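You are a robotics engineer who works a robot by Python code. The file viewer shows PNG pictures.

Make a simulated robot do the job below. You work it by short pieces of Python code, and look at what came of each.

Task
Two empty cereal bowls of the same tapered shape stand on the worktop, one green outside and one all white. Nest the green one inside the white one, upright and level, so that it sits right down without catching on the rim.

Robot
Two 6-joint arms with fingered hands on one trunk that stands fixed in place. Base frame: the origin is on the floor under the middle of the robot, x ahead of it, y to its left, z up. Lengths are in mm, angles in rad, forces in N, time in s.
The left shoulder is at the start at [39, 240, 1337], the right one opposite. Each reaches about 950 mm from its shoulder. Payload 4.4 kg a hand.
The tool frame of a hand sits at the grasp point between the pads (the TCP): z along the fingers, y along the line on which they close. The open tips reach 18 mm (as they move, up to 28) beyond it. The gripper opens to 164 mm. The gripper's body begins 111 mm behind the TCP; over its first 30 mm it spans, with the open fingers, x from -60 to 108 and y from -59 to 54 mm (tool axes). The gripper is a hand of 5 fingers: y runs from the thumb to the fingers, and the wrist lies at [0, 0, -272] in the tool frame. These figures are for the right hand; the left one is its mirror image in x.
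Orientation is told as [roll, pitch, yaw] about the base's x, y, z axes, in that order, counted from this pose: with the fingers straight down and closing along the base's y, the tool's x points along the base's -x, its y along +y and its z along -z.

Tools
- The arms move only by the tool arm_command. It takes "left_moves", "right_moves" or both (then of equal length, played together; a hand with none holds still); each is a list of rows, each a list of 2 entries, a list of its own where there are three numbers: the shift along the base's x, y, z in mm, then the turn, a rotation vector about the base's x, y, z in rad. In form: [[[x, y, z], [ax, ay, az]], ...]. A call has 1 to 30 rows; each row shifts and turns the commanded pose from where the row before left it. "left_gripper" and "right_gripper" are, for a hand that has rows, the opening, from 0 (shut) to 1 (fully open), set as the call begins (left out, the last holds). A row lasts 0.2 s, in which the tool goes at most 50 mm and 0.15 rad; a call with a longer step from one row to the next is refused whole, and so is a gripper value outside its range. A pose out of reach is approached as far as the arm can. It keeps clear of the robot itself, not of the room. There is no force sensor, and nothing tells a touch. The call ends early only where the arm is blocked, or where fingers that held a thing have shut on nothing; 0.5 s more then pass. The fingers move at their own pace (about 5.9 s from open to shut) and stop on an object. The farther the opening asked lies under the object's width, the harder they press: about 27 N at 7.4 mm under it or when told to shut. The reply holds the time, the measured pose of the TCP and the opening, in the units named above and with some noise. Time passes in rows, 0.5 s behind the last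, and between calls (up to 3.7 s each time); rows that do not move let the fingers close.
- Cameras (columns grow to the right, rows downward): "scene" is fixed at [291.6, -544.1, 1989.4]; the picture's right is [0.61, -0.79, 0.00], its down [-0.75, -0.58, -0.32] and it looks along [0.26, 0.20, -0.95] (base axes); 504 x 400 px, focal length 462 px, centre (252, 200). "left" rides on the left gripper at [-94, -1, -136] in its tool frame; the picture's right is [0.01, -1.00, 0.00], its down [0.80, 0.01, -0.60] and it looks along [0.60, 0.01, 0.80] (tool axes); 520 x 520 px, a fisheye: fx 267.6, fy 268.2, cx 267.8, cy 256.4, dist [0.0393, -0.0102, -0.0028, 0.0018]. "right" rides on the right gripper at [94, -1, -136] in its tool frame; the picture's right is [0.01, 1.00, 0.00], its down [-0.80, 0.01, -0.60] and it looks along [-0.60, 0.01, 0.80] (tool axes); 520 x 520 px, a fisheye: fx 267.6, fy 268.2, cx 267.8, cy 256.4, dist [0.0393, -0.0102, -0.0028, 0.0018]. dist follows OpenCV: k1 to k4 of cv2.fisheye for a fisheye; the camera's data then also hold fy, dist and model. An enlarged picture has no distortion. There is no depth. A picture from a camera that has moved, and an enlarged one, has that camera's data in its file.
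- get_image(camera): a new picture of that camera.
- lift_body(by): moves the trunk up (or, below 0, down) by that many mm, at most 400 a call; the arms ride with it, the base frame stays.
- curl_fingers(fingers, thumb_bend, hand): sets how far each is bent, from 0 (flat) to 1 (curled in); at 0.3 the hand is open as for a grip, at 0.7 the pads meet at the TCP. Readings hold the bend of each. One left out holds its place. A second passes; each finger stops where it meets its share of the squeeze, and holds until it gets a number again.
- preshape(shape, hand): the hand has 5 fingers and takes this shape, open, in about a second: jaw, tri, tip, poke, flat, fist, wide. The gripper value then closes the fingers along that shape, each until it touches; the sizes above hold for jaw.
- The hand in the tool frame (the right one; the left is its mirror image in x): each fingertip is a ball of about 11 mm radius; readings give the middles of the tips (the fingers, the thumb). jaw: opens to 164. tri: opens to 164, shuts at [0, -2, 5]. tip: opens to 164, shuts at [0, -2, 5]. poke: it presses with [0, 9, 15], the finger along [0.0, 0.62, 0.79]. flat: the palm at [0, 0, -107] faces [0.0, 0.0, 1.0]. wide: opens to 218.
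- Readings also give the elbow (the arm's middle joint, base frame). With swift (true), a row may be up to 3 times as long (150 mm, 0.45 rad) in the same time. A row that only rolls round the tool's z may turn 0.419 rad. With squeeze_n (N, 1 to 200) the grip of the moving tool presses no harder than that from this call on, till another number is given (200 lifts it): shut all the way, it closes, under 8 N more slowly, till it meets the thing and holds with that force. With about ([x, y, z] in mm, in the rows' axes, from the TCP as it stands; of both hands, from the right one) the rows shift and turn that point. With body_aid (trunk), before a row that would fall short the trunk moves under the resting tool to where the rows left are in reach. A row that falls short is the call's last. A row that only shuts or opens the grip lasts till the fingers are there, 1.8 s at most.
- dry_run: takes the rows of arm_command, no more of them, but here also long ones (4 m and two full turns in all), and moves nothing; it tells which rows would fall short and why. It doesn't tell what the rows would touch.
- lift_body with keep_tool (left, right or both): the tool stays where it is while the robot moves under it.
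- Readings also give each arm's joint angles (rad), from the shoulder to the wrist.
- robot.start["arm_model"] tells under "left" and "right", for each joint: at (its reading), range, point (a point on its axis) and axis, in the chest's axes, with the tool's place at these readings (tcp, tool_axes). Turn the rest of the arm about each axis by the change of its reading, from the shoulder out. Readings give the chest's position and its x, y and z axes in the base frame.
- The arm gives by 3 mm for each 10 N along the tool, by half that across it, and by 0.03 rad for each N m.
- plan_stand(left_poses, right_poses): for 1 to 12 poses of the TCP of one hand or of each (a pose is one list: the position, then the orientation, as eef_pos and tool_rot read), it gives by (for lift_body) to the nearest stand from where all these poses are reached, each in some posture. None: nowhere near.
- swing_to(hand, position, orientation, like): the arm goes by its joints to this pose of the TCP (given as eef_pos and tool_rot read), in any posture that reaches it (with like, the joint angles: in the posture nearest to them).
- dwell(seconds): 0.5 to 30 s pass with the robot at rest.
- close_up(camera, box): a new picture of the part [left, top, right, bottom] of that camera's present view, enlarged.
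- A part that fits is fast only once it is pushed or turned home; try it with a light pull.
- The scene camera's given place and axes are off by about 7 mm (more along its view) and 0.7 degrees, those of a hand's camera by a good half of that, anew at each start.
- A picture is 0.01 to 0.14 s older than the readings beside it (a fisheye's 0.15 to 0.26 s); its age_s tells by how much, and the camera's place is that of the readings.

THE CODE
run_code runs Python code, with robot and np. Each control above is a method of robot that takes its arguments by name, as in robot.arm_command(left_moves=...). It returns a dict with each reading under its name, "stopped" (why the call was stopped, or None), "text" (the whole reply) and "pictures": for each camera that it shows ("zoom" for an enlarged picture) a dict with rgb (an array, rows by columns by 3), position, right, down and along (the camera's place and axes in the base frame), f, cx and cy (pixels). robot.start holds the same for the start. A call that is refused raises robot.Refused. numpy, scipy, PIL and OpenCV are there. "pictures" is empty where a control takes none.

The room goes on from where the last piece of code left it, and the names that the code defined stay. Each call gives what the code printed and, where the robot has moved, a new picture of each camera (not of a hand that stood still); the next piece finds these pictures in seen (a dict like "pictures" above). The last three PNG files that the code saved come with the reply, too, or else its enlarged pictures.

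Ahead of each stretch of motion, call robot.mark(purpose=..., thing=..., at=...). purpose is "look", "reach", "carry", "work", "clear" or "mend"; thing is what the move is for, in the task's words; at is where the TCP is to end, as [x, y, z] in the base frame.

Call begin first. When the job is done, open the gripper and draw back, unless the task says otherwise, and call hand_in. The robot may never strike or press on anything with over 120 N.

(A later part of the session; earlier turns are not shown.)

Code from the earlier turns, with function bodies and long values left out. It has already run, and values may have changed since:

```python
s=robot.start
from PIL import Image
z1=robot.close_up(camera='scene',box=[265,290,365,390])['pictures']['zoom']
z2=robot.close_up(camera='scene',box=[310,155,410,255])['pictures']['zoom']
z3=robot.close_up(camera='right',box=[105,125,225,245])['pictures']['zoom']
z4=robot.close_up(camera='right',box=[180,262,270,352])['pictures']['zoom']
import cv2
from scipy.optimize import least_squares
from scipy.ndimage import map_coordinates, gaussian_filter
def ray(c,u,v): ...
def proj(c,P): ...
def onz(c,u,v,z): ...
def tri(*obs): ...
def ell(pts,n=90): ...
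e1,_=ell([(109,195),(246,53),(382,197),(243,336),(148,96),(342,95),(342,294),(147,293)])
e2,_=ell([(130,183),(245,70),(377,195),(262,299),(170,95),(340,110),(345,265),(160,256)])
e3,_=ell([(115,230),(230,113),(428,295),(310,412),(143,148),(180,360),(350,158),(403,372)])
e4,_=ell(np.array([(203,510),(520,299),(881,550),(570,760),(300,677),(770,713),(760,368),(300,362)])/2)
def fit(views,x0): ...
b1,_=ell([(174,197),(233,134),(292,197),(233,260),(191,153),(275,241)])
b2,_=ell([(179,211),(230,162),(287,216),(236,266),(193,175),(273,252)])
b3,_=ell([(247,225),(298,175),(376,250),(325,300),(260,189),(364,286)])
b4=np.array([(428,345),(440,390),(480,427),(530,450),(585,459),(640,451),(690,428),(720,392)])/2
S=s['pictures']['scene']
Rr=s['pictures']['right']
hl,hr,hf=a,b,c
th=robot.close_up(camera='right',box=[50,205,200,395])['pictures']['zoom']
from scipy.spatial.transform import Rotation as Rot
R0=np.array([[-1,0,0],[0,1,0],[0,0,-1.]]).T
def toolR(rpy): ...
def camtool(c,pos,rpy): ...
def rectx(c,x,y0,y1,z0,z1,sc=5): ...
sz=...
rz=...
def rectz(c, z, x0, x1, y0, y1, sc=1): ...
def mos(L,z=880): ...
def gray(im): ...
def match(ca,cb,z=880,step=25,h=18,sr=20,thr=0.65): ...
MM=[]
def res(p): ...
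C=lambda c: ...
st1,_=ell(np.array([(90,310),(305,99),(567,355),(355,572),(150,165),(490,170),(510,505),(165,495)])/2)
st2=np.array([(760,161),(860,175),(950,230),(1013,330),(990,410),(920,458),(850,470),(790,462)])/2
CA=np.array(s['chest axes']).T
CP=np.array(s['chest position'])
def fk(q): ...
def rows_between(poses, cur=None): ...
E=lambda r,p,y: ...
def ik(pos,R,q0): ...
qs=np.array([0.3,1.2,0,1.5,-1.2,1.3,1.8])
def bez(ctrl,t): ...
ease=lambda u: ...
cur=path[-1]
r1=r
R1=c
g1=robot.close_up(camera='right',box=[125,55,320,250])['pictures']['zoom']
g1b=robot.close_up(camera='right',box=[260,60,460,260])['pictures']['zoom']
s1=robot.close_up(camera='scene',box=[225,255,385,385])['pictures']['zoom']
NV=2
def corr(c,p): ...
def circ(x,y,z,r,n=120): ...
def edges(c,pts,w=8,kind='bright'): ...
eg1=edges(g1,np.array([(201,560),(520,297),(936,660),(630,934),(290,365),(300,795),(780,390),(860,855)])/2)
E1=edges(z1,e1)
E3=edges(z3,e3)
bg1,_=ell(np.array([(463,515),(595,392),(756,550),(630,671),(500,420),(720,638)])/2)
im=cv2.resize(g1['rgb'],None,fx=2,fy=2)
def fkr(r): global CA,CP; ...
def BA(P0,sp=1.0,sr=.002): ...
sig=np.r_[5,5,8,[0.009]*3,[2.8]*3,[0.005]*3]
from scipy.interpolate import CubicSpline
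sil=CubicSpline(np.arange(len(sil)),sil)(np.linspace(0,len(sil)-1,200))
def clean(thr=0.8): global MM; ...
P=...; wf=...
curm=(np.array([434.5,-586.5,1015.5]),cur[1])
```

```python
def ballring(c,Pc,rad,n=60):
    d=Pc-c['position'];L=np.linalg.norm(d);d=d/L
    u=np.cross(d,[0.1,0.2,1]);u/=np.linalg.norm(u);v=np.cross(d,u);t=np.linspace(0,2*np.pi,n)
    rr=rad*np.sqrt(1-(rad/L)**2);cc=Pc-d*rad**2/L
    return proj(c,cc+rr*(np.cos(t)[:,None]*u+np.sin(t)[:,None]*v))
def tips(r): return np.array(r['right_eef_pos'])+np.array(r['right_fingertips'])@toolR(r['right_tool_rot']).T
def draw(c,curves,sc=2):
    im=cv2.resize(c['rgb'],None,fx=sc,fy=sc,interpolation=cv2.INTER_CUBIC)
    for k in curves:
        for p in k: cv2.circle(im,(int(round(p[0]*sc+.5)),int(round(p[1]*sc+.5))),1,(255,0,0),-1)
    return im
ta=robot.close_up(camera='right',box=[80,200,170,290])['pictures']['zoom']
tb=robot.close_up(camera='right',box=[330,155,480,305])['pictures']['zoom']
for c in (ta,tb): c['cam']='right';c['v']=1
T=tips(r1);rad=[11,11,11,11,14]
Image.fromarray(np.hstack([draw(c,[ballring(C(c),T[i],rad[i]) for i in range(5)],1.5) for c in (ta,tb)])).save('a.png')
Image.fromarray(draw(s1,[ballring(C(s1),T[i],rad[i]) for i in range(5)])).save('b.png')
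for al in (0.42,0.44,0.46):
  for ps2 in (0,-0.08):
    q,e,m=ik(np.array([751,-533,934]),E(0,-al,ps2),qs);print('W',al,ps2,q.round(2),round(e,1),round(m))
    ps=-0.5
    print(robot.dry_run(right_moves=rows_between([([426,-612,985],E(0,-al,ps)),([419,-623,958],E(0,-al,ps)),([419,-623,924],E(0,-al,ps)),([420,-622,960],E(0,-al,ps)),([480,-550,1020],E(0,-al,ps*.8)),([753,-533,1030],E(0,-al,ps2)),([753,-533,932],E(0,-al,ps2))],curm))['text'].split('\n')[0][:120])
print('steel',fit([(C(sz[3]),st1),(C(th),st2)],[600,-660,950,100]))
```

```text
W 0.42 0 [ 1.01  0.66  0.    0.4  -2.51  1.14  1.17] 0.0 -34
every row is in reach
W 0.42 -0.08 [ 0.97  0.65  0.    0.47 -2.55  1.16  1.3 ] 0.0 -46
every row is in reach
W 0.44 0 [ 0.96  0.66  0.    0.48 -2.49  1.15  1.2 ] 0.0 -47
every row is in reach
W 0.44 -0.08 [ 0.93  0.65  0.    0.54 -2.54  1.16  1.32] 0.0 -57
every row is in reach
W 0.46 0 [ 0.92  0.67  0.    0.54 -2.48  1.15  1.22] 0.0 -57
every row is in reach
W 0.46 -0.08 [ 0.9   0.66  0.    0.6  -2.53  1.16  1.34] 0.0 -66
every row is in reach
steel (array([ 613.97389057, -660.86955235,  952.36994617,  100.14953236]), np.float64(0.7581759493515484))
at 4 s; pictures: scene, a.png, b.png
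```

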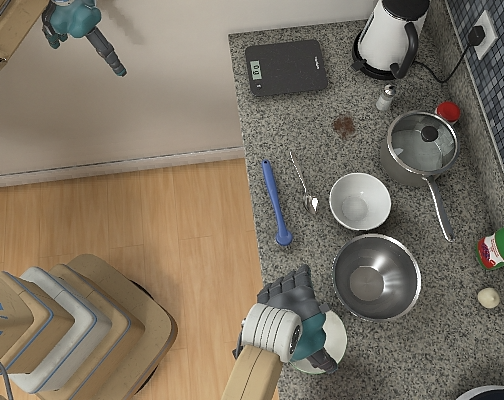

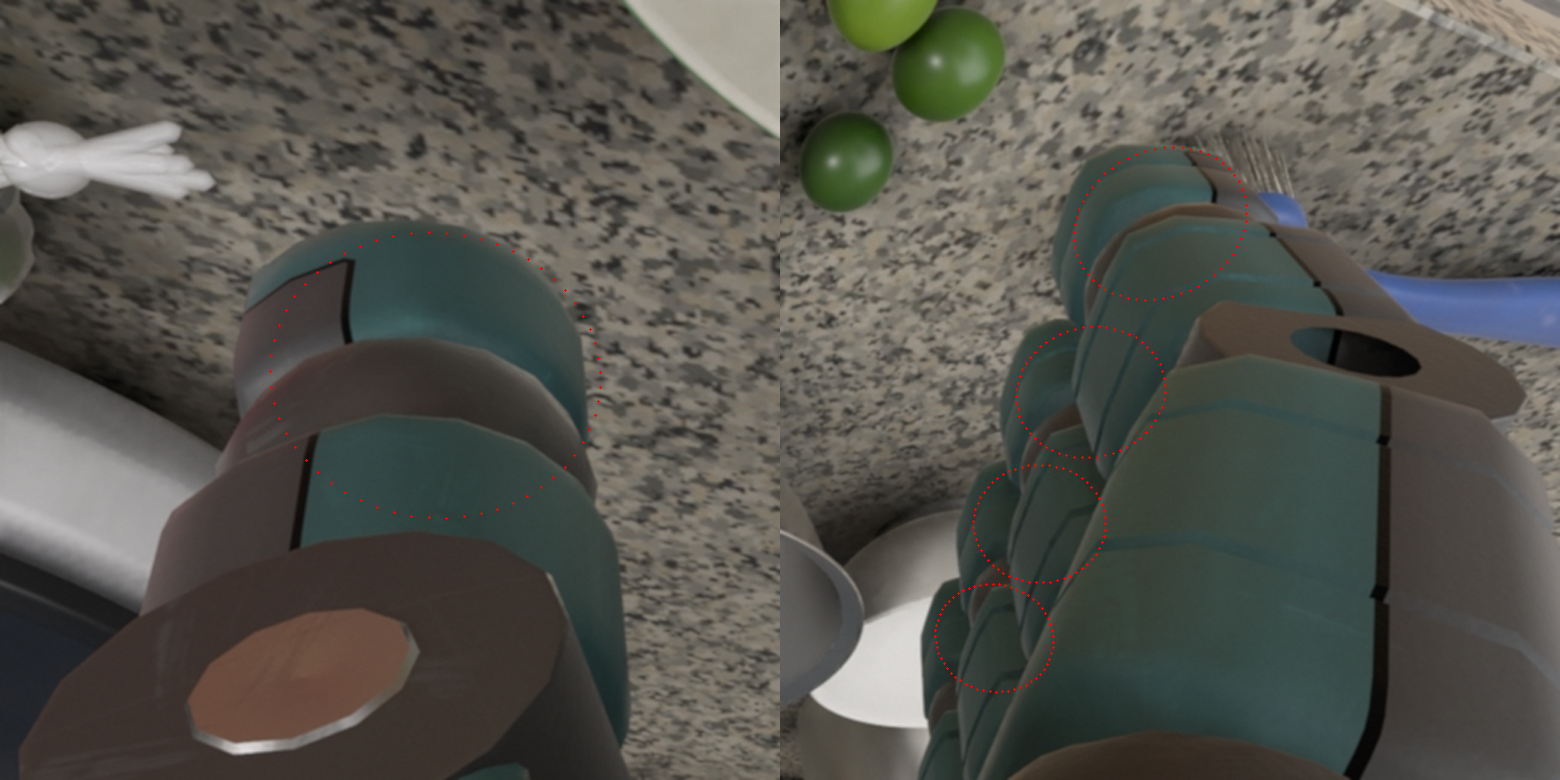

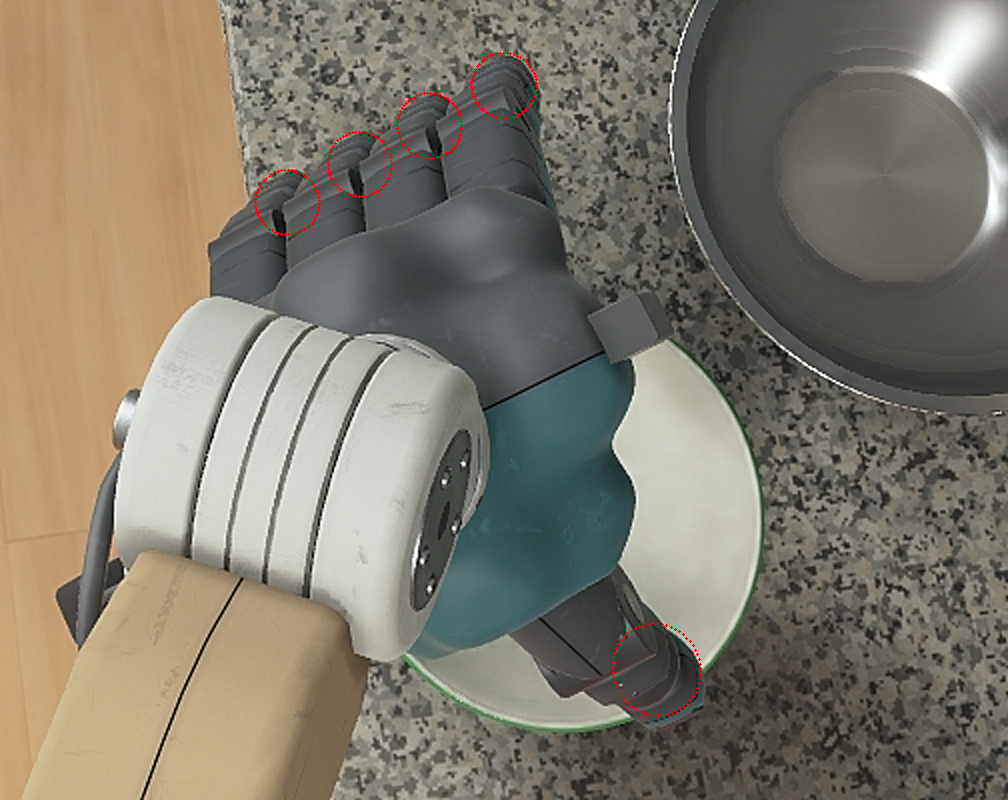

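```python
AL,PS=0.43,-0.5
pa=np.array(r1['right_eef_pos']);cur=(pa,cur[1])
N=7;path=[]
for i in range(1,N+1):
    t=ease(i/N);u=min(1,t*1.15)
    path.append((bez([pa,[428,-606,990],[420.4,-621,975],[420.4,-621,945]],t),E(0,-(0.35+(AL-0.35)*u),-0.48+(PS+0.48)*u)))
q=np.array(r1['right_joint angles'])
for p,R in path:
    q,e,m=ik(p,R,q);print(p.round(),q.round(2),round(e,1),round(m),(p+R.as_matrix()@R0@np.array([0,-95.3,3.5])).round())
rows=rows_between(path,cur)
t=robot.dry_run(right_moves=rows)['text'];print(t)
if t.startswith('every'):
    robot.mark(purpose='reach',thing='green bowl',at=[420,-621,925])
    r2=robot.arm_command(right_moves=rows);cur=path[-1]
    print({k:v for k,v in r2.items() if k.startswith('right') or k in('stopped','chest position')})
```

```text
[ 433. -590. 1010.] [-0.22  1.62  0.    1.89 -1.85  1.09  2.41] 0.0 -66 [ 390. -675. 1007.]
[ 430. -598. 1001.] [-0.25  1.62  0.    1.88 -1.87  1.05  2.41] 0.0 -67 [ 387. -683.  997.]
[ 427. -607.  988.] [-0.29  1.61  0.    1.88 -1.91  1.01  2.41] 0.0 -70 [ 383. -692.  985.]
[ 423. -615.  975.] [-0.32  1.58  0.    1.87 -1.95  0.98  2.42] 0.0 -76 [ 379. -699.  972.]
[ 421. -619.  961.] [-0.33  1.53  0.    1.86 -2.01  0.97  2.42] 0.0 -86 [ 377. -704.  958.]
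[ 420. -621.  950.] [-0.32  1.48  0.    1.85 -2.06  0.98  2.41] 0.0 -98 [ 376. -705.  947.]
[ 420. -621.  945.] [-0.31  1.46  0.    1.85 -2.07  1.    2.4 ] 0.0 -103 [ 376. -705.  942.]
every row is in reach
right fingertips at the last pose, as now bent (base frame): [[434.0, -521.0, 923.0], [457.0, -533.0, 935.0], [479.0, -546.0, 947.0], [502.0, -558.0, 959.0], [377.0, -705.0, 943.0]]
{'stopped': None, 'right_eef_pos': [420.4, -618.8, 946.2], 'right_tool_rot': [0.001, -0.428, -0.499], 'right_grip_width': 164.0, 'right_shape': 'tri', 'right_bend': [0.3, 0.3], 'right_fingertips': [[43.0, 92.7, 6.5], [14.0, 92.5, 6.8], [-13.9, 92.8, 6.9], [-43.3, 92.9, 7.0], [-0.1, -95.3, 3.5]], 'right_joint angles': [-0.312, 1.461, 0.0, 1.855, -2.077, 0.988, 2.405], 'right_elbow': [2.6, -590.6, 1287.9], "right joints allow a turn about the tool's z of": [0.524, -5.236], 'chest position': [7.2, -3.7, 1327.9]}
at 6 s; pictures: scene, right
```

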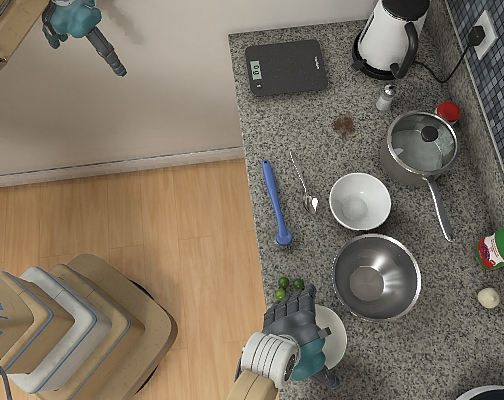

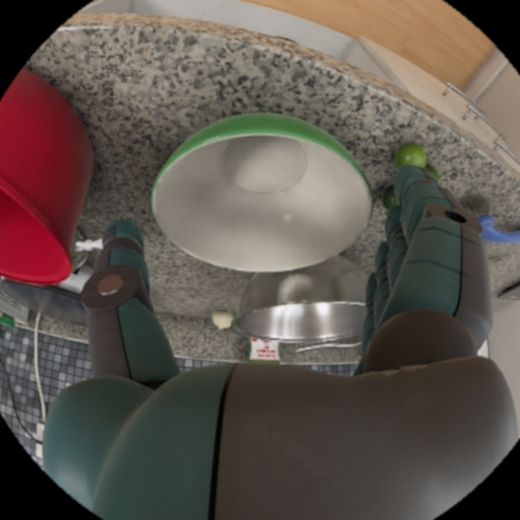

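```python
def cu(cam,bx,v=None):
    c=robot.close_up(camera=cam,box=bx)['pictures']['zoom'];c['cam']=cam;c['v']=v;return c
g2=cu('right',[135,60,395,320],2);g2b=cu('right',[150,20,400,200],2)
s2=cu('scene',[235,265,385,400])
NV=3
print(camtool(g2,r2['right_eef_pos'],r2['right_tool_rot'])['position'])
def addm(cas,cbs,step=12):
    for ca in cas:
        for cb in cbs:
            m=match(C(ca),C(cb),z=P[12],step=step,sr=8,thr=0.75)
            if len(m): MM.append((ca,cb,m));print(len(m),end=' ')
P=np.r_[P,np.zeros(13+6*NV-len(P))]
addm([sz[0],rz[0],g1],[g2,g2b])
P=BA(P);clean(0.6);P=BA(P)
gf=fit([(C(z1),E1),(C(z3),E3),(C(g1),eg1)],[400,-600,900,75])[0]
eg2=edges(g2,proj(C(g2),circ(*gf)),w=6)
gf=fit([(C(z1),E1),(C(z3),E3),(C(g1),eg1),(C(g2),eg2)],[400,-600,900,75]);print(gf);gf=gf[0]
wf=fit([(C(z2),e2),(C(z4),e4)],[700,-500,900,75]);print('white',wf)
# camera in the tool frame, from the fingertips in the picture
ct=camtool(C(g1),r1['right_eef_pos'],r1['right_tool_rot']);ct['position']=ct['position']+[0,1.8,0]
def intool(c):
    d=dict(c)
    for k in('position','right','down','along'): d[k]=ct[k]
    return d
def toolpose(c):
    c=C(c);Rw=np.stack([c[k] for k in('right','down','along')],1);Rc=np.stack([ct[k] for k in('right','down','along')],1)
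    R=Rw@np.linalg.inv(Rc);return c['position']-R@ct['position'],R
tp,tR=toolpose(g2);print(tp,Rot.from_matrix(tR@R0.T).as_euler('xyz'))
f=np.array([np.cos(PS),np.sin(PS),0]);yv=np.array([-np.sin(PS),np.cos(PS),0])
d=tp-gf[:3];print('TCP from rim centre: fwd, side, up',d@f,d@yv,d[2])
Image.fromarray(draw(g2,[proj(C(g2),circ(*gf))]+[ballring(intool(g2),np.array(r2['right_fingertips'][i]),rad[i]) for i in range(5)])).save('a.png')
Image.fromarray(draw(s2,[proj(C(s2),circ(*gf))])).save('b.png')
```

```text
[  93.49112471   -1.03478845 -137.06859164]
72 3 89 34 31 13 [  3.009   -0.8202   5.3793   0.0105   0.0072   0.0029   0.043    0.8839  -0.2826  -0.0023   0.0014   0.0007 860.802    0.3699   0.0806  -0.0183   0.001
  -0.0001  -0.0007   0.0089   0.2212   0.3915  -0.0003   0.0008   0.      -0.3734  -0.1898  -0.4102  -0.001   -0.0005   0.0008] 0.07077439654367619 
 [3.4111 3.4496 3.5885 0.0032 0.0035 0.0035 2.0832 2.1406 2.0724 0.0014 0.0031 0.0024 2.8696]
793 -> 786
[  3.0322  -0.6687   5.3078   0.0107   0.0071   0.0029   0.0934   0.8578  -0.3202  -0.0023   0.0014   0.0007 860.7678   0.3557   0.0772  -0.0228   0.0009
  -0.      -0.0007   0.0401   0.2354   0.3933  -0.0003   0.0008   0.      -0.3853  -0.2038  -0.4124  -0.001   -0.0005   0.0008] 0.07136809840907253 
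 [3.4123 3.4526 3.5879 0.0032 0.0035 0.0035 2.0841 2.1391 2.0728 0.0014 0.0031 0.0024 2.8693]
(array([ 422.89414295, -624.5768619 ,  929.19677851,   73.2424931 ]), np.float64(0.3484671756569476))
white (array([ 754.40013123, -533.00596298,  929.16724948,   74.47343402]), np.float64(0.6967448236114498))
[ 418.09307695 -621.5571885   947.18278283] [ 0.00076861 -0.42950585 -0.49970606]
TCP from rim centre: fwd, side, up -5.6610403534556735 0.3482590683244953 17.98600431604018
at 6 s; pictures: a.png, b.png
```

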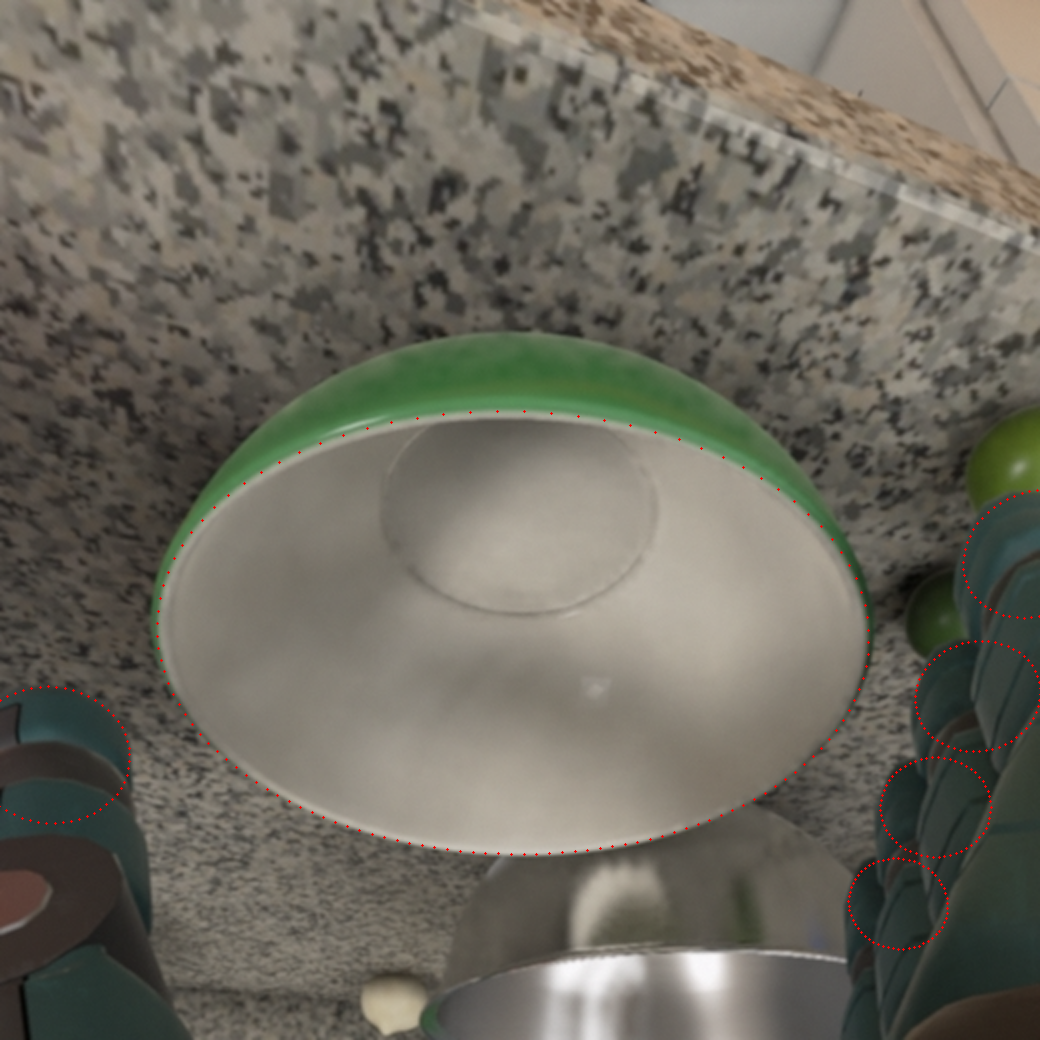

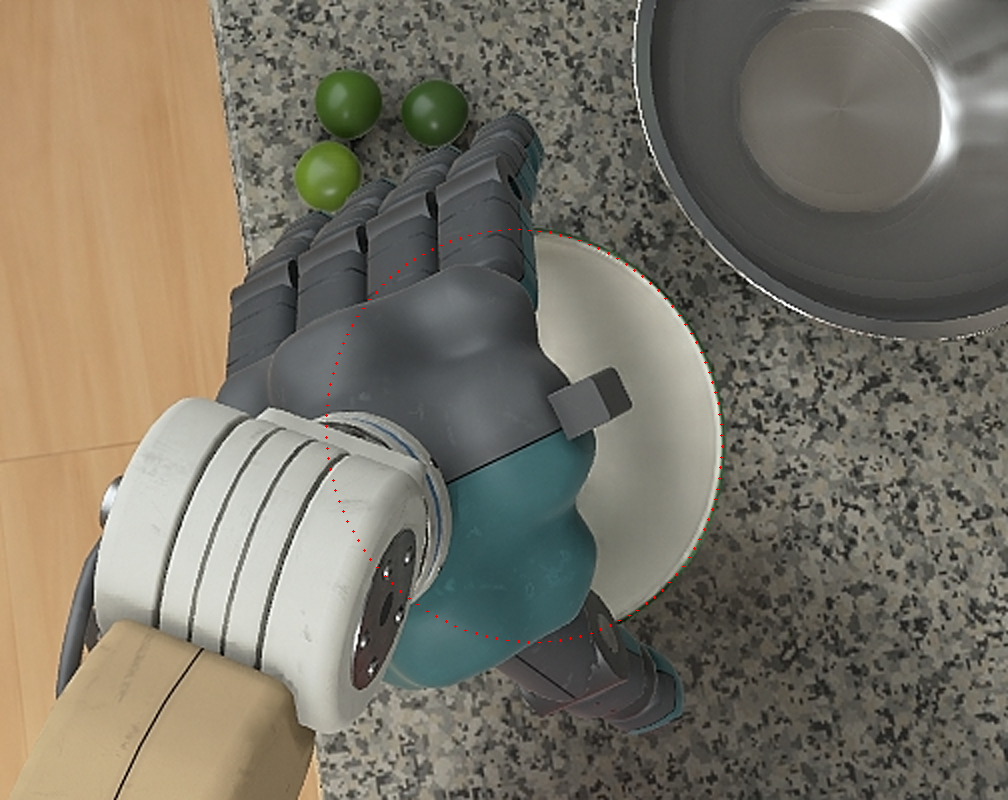

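```python
def show(r): print({k:v for k,v in r.items() if k in('time_s','stopped','right_eef_pos','right_tool_rot','right_grip_width','right_bend','right_fingertips','right_joint angles','chest position')})
dv=2.5*f+np.array([0,0,-22.0])
rows=[[list(map(float,dv*w)),[0,0,0]] for w in (0.25,0.35,0.27,0.13)]
r=robot.arm_command(right_moves=rows);show(r)
Z=[[0,0,0],[0,0,0]]
if not r['stopped']:
    r3=robot.arm_command(right_moves=[Z,Z],right_gripper=0.78,squeeze_n=18);show(r3)
    g3=cu('right',[105,100,425,360],3);s3=cu('scene',[235,265,385,400])
    Image.fromarray(draw(g3,[proj(corr(dict(g3,v=2),P),circ(*gf))])).save('a.png')
    Image.fromarray(draw(s3,[proj(C(s3),circ(*gf))])).save('b.png')
```

```text
{'stopped': None, 'time_s': 7.9, 'right_eef_pos': [423.0, -620.7, 926.1], 'right_tool_rot': [0.001, -0.428, -0.499], 'right_grip_width': 164.0, 'right_bend': [0.3, 0.3], 'right_fingertips': [[43.0, 92.7, 6.5], [14.0, 92.5, 6.8], [-13.9, 92.8, 6.9], [-43.3, 92.9, 7.0], [-0.1, -95.3, 3.5]], 'right_joint angles': [-0.264, 1.344, 0.0, 1.817, -2.145, 1.044, 2.346], 'chest position': [7.3, -3.7, 1327.9]}
{'stopped': None, 'time_s': 9.1, 'right_eef_pos': [423.3, -620.7, 924.1], 'right_tool_rot': [0.0, -0.428, -0.499], 'right_grip_width': 148.6, 'right_bend': [0.35, 0.34], 'right_fingertips': [[43.1, 83.0, 6.8], [14.0, 82.8, 8.1], [-13.7, 82.7, 7.9], [-42.3, 82.7, 7.6], [0.3, -86.3, 4.5]], 'right_joint angles': [-0.264, 1.346, 0.0, 1.817, -2.147, 1.044, 2.346], 'chest position': [8.7, -3.8, 1328.1]}
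at 9 s; pictures: scene, right, a.png, b.png
```

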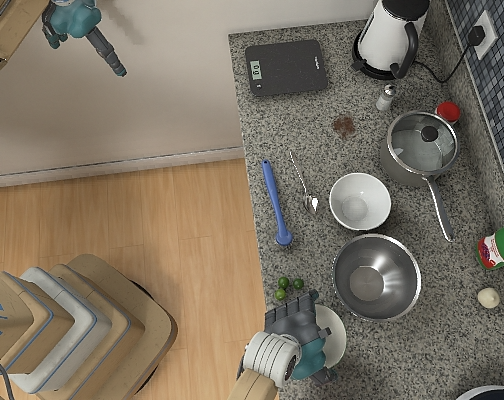

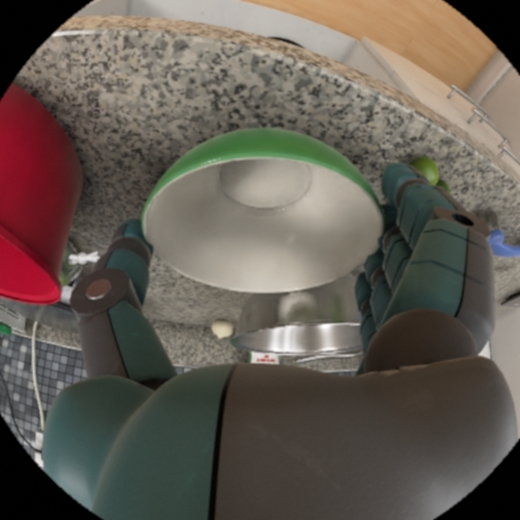

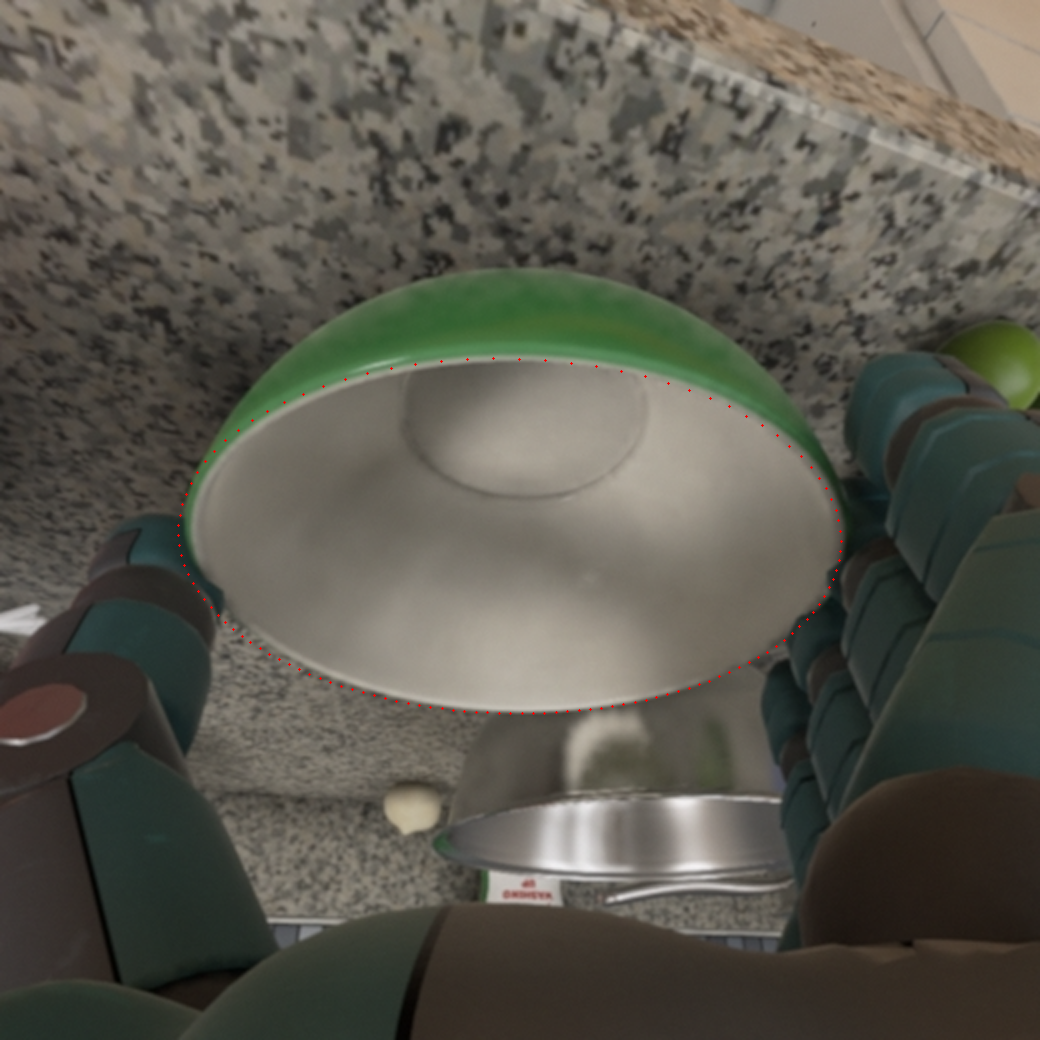

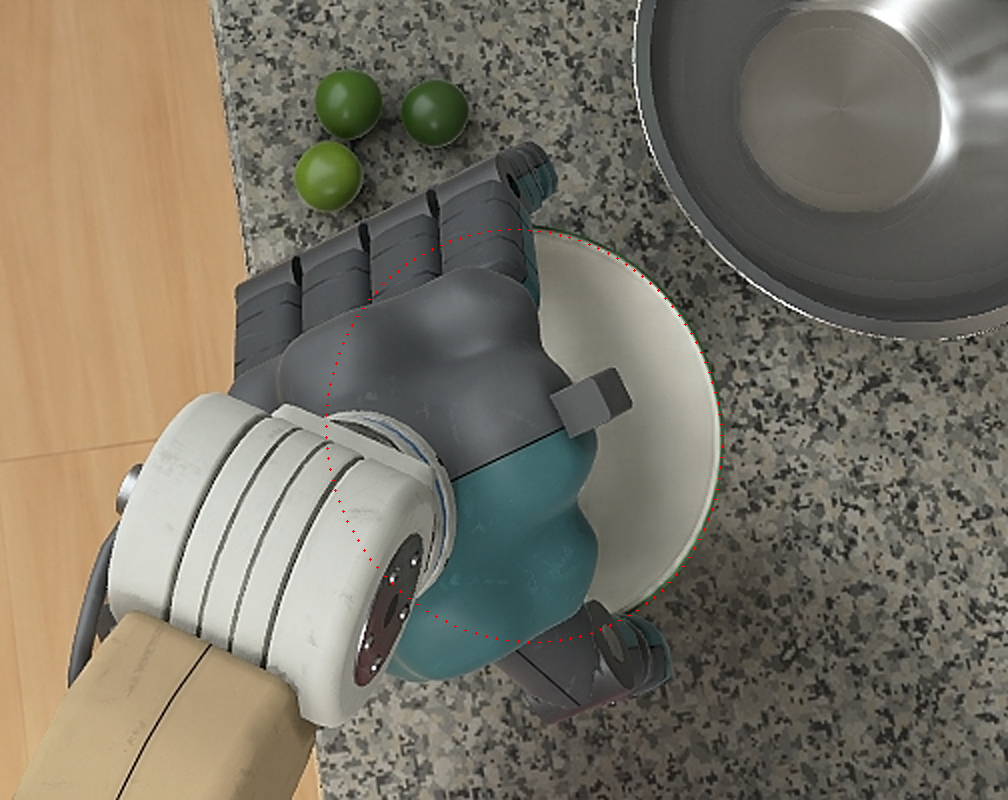

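```python
def circ3(c0,n,r,N=120):
    n=n/np.linalg.norm(n);u=np.cross([0,1,0],n);u/=np.linalg.norm(u);v=np.cross(n,u);t=np.linspace(0,2*np.pi,N,endpoint=False)
    return c0+r*(np.cos(t)[:,None]*u+np.sin(t)[:,None]*v)
def fit3(views,c0,n0,r):
    def un(p): return p[:3],Rot.from_rotvec([p[3],p[4],0]).apply(n0)
    def res(p):
        cc,n=un(p);out=[]
        for c,pts in views:
            K=proj(c,circ3(cc,n,r,720));dd=pts[:,None]-K[None];j=(dd**2).sum(-1).argmin(1)
            tg=np.roll(K,-1,0)[j]-np.roll(K,1,0)[j];tg/=np.linalg.norm(tg,axis=1,keepdims=True);e=pts-K[j]
            out.append(e[:,0]*tg[:,1]-e[:,1]*tg[:,0])
        return np.concatenate(out)
    o=least_squares(res,np.r_[c0,0,0],loss='cauchy',f_scale=0.7,x_scale=[1,1,1,.01,.01])
    return (*un(o.x),np.median(np.abs(o.fun)))
up_t=(E(0,-AL,0).as_matrix()@R0).T@[0,0,1.]
def inhand(c,c0,n0):
    ci=intool(c)
    for w in (9,4):
        e=edges(c,proj(ci,circ3(c0,n0,gf[3])),w=w);c0,n0,er=fit3([(ci,e)],c0,n0,gf[3])
    print('in hand',c0.round(1),'tilt vs level deg',np.degrees(np.cross(up_t,n0)).round(1),round(er,2))
    return c0,n0
h3=inhand(g3,np.array([-4,0,-2.]),up_t)
robot.mark(purpose='carry',thing='green bowl',at=[752,-533,937])
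rows=[[[0,0,z],[0,0,0]] for z in (2,5,6,2)]
r4=robot.arm_command(right_moves=rows);show(r4)
g4=cu('right',[105,100,425,360],4)
h4=inhand(g4,*h3)
Image.fromarray(draw(g4,[proj(intool(g4),circ3(*h3,gf[3]))])).save('a.png')
```

```text
in hand [-3.3  0.6 -2.1] tilt vs level deg [-0.  -0.3  0. ] 0.24
{'stopped': None, 'time_s': 10.4, 'right_eef_pos': [423.3, -620.6, 942.1], 'right_tool_rot': [0.001, -0.431, -0.497], 'right_grip_width': 141.7, 'right_bend': [0.38, 0.36], 'right_fingertips': [[42.5, 77.1, 7.3], [14.4, 77.6, 8.5], [-13.6, 76.8, 7.8], [-42.0, 76.3, 7.6], [-0.2, -72.3, 8.1]], 'right_joint angles': [-0.293, 1.428, 0.0, 1.841, -2.093, 1.007, 2.382], 'chest position': [9.4, -3.6, 1327.5]}
in hand [-5.3 -0.2  1.8] tilt vs level deg [-1.8 -4.6  0.8] 2.56
at 10 s; pictures: scene, right, a.png
```

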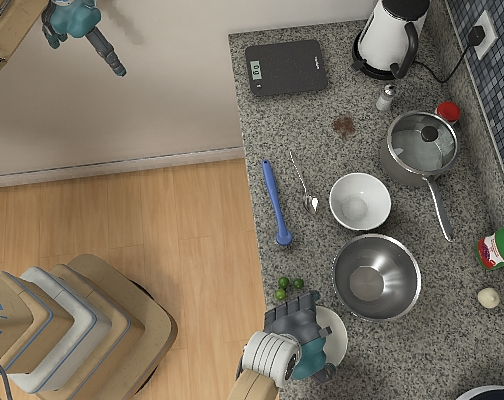

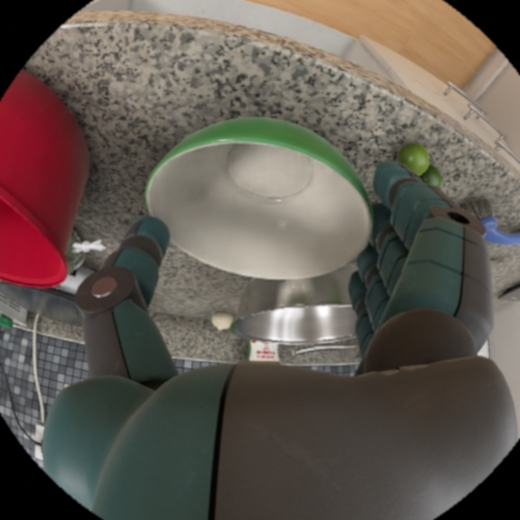

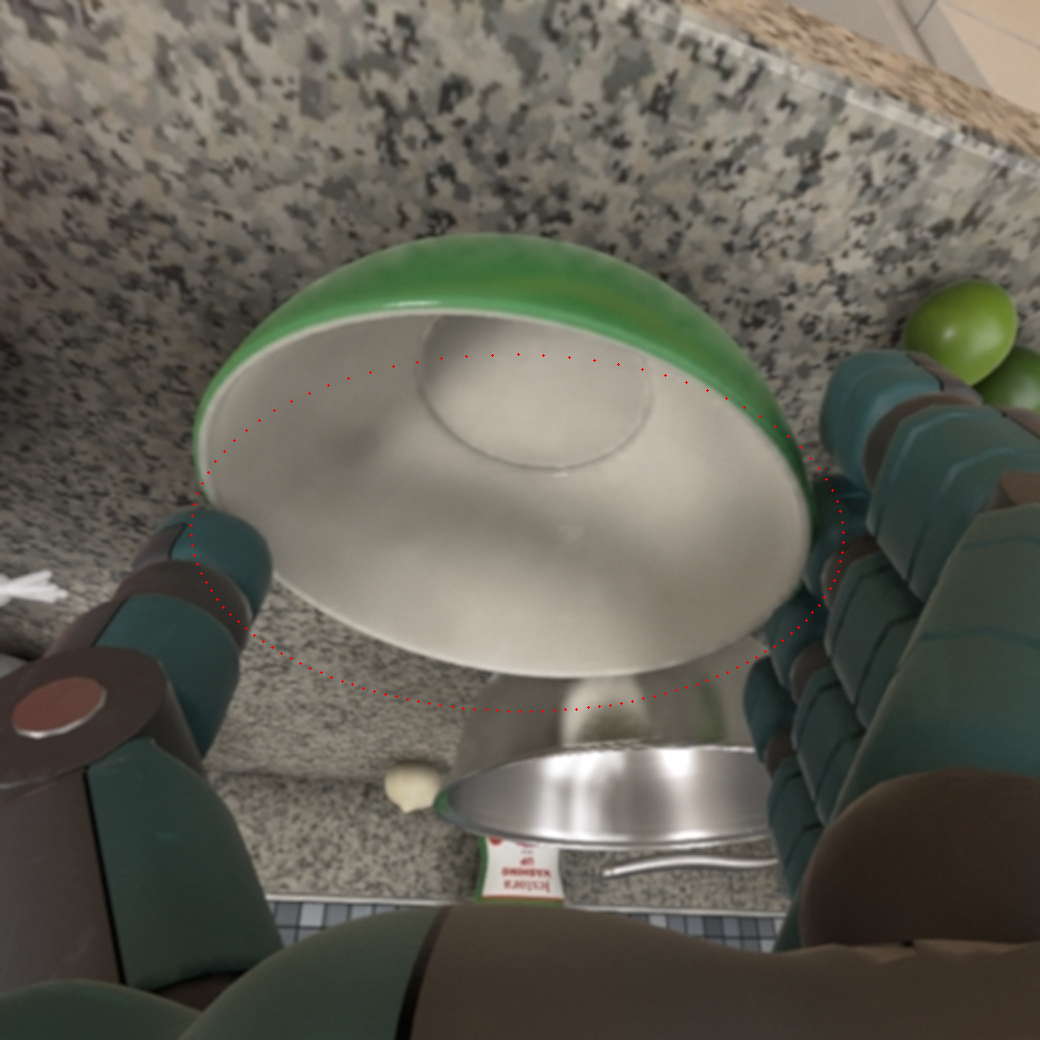

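```python
g5=cu('right',[105,100,425,360],4);s5=cu('scene',[235,265,385,400])
e=edges(g5,np.array([(204,450),(260,355),(440,311),(600,333),(740,415),(810,530),(770,630),(580,676),(420,652),(300,595)])/2,w=5)
c0,n0,er=fit3([(intool(g5),e)],np.array([-3,0,10.]),up_t,gf[3]);h5=inhand(g5,c0,n0)
print(np.array(r4['right_eef_pos'])+toolR(r4['right_tool_rot'])@h5[0])
for r_,h_ in ((r3,h3),(r4,h5)):
    for t in r_['right_fingertips']:
        d=np.array(t)-h_[0];hh=d@h_[1];print(t,'above rim',hh.round(1),'radial',np.sqrt(d@d-hh**2).round(1))
Image.fromarray(draw(g5,[proj(intool(g5),circ3(*h5,gf[3]))]+[ballring(intool(g5),np.array(r4['right_fingertips'][i]),rad[i]) for i in range(5)])).save('a.png')
Image.fromarray(draw(s5,[proj(C(s5),circ(*gf))])).save('b.png')
F2=intool(r2['pictures']['right']) if r2['pictures'] else None
print(r4['text']);print(r3['pictures'].keys(),seen.keys())
```

```text
in hand [ 0.8 -4.5 11. ] tilt vs level deg [-6.9  0.7  3.1] 0.21
[ 424.57302856 -626.36910233  931.79692123]
[43.1, 83.0, 6.8] above rim -27.2 radial 91.0
[14.0, 82.8, 8.1] above rim -16.4 radial 83.0
[-13.7, 82.7, 7.9] above rim -4.9 radial 83.2
[-42.3, 82.7, 7.6] above rim 7.2 radial 91.1
[0.3, -86.3, 4.5] above rim -7.4 radial 86.9
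[42.5, 77.1, 7.3] above rim -25.1 radial 88.2
[14.4, 77.6, 8.5] above rim -14.4 radial 82.0
[-13.6, 76.8, 7.8] above rim -1.8 radial 82.6
[-42.0, 76.3, 7.6] above rim 10.5 radial 90.9
[-0.2, -72.3, 8.1] above rim 11.9 radial 66.8
time_s: 10.4
left_eef_pos: [652.1, 242.8, 996.6]
left_tool_rot: [0.001, 0.002, 0.0]
left_grip_width: 163.8
left_shape: jaw
left_bend: [0.3, 0.3]
left_fingertips: [[-43.7, 93.5, 5.5], [-13.3, 92.8, 5.9], [12.8, 93.2, 5.4], [43.4, 93.5, 6.4], [-0.2, -96.9, 3.5]]
left_joint angles: [0.944, 0.274, 0.0, 1.108, 0.316, -2.016, 1.735]
left_elbow: [341.4, 287.8, 1157.2]
right_eef_pos: [423.3, -620.6, 942.1]
right_tool_rot: [0.001, -0.431, -0.497]
right_grip_width: 141.7
right_shape: tri
right_bend: [0.38, 0.36]
right_fingertips: [[42.5, 77.1, 7.3], [14.4, 77.6, 8.5], [-13.6, 76.8, 7.8], [-42.0, 76.3, 7.6], [-0.2, -72.3, 8.1]]
right_joint angles: [-0.293, 1.428, 0.0, 1.841, -2.093, 1.007, 2.382]
right_elbow: [0.5, -592.4, 1279.1]
right joints allow a turn about the tool's z of: [0.524, -5.236]
trunk travel left (down, up): [-581.0, 161.0]
chest position: [9.4, -3.6, 1327.5]
chest axes: [[0.9999, 0.0001, -0.0118], [-0.0001, 1.0, 0.0019], [0.0118, -0.0019, 0.9999]]
dict_keys([]) dict_keys(['scene', 'right', 'left'])
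at 10 s; pictures: a.png, b.png
```

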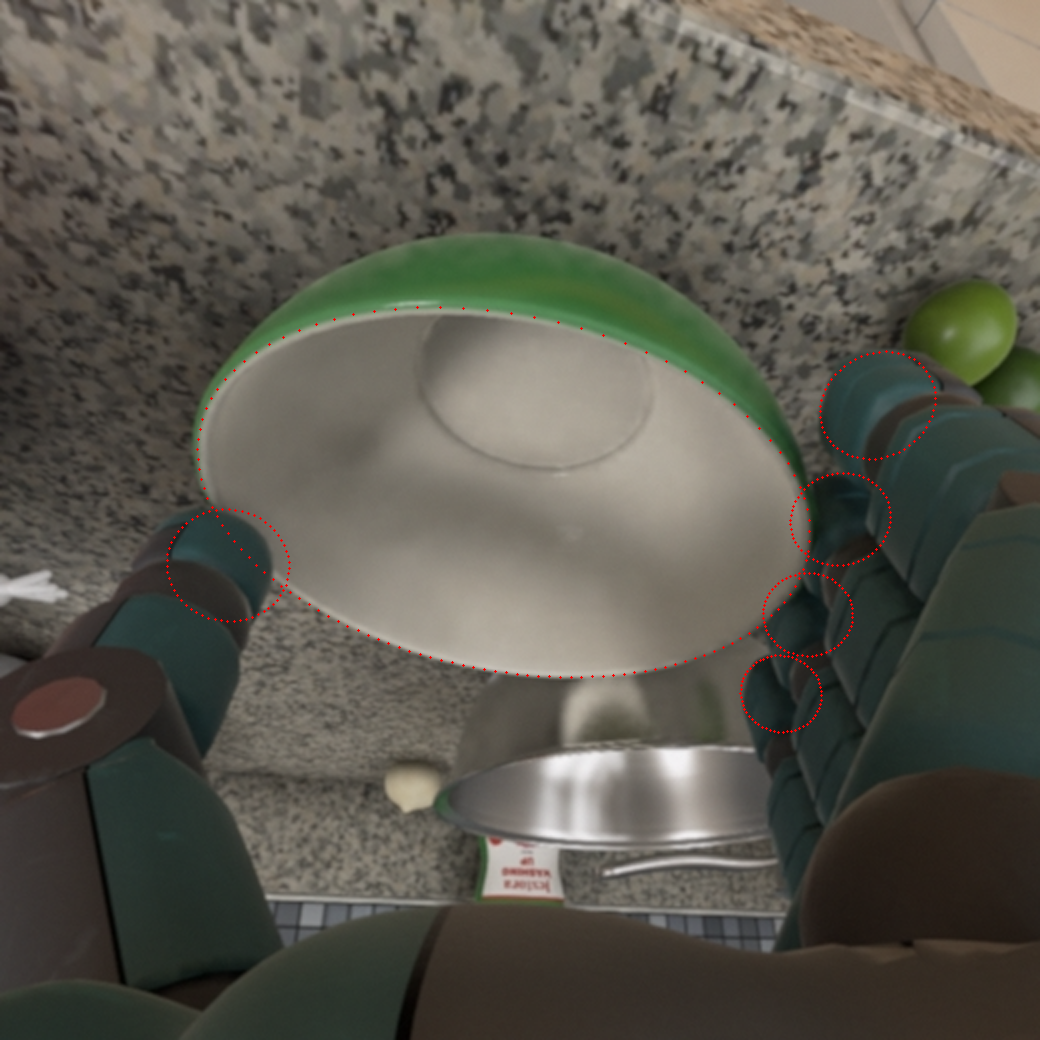

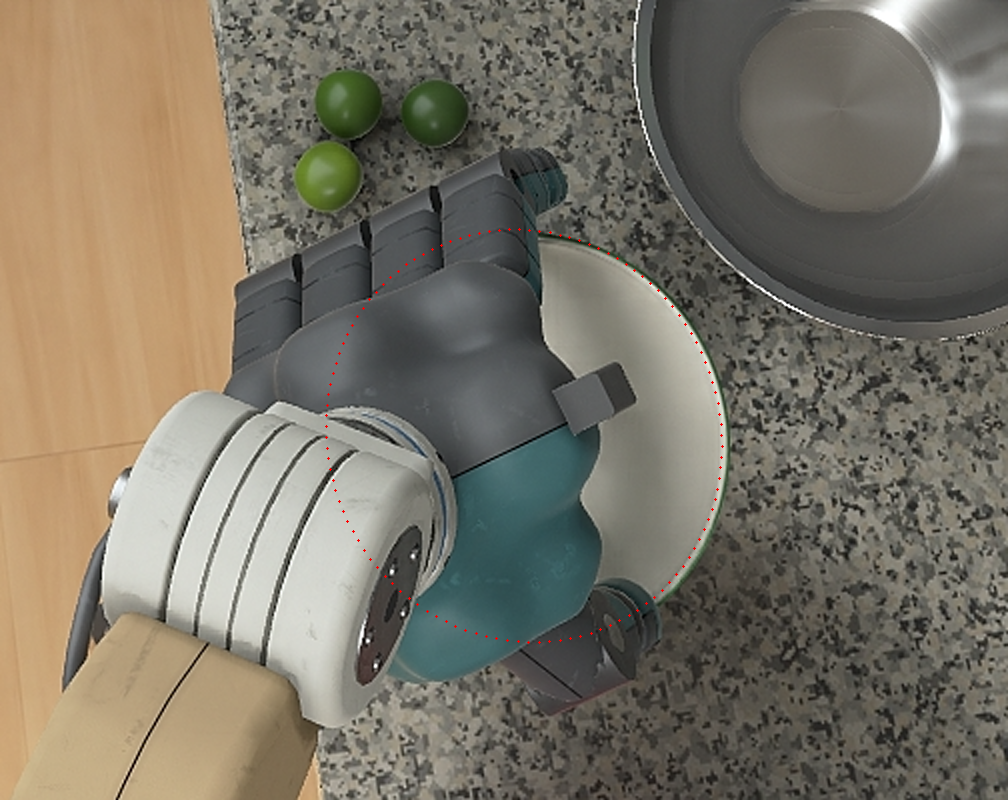

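```python
def onx(c,u,v,x):
    d=ray(c,u,v);t=(x-c['position'][0])/d[0];return c['position']+t*d
FI=intool(seen['right'])
print('thumb mid joint',onx(intool(ta),290/1.5,680/1.5,15).round(1),onx(intool(g3),38/2,713/2,15).round(1),onx(intool(g5),58/2,707/2,15).round(1))
tb5=cu('right',[330,155,480,305],4);ta5=cu('right',[60,200,210,390],4)
Image.fromarray(np.hstack([draw(c,[ballring(intool(c),np.array(r_['right_fingertips'][i]),rad[i]) for i in range(5)],1.5) for c,r_ in ((tb,r1),(tb5,r4))])).save('a.png')
Image.fromarray(draw(g3,[ballring(intool(g3),np.array(r3['right_fingertips'][i]),rad[i]) for i in range(5)])).save('b.png')
Image.fromarray(np.hstack([rectx(intool(th),14,-130,-20,-110,40,4),rectx(intool(g3),14,-130,-20,-110,40,4),rectx(intool(ta5),14,-130,-20,-110,40,4)])).save('c.png')
print(g3['age_s'],g5['age_s'])
```

```text
thumb mid joint [ 15.  -70.7 -56.3] [ 15.  -75.  -59.5] [ 15.  -72.6 -58.1]
0.228 0.208
at 10 s; pictures: a.png, b.png, c.png
```

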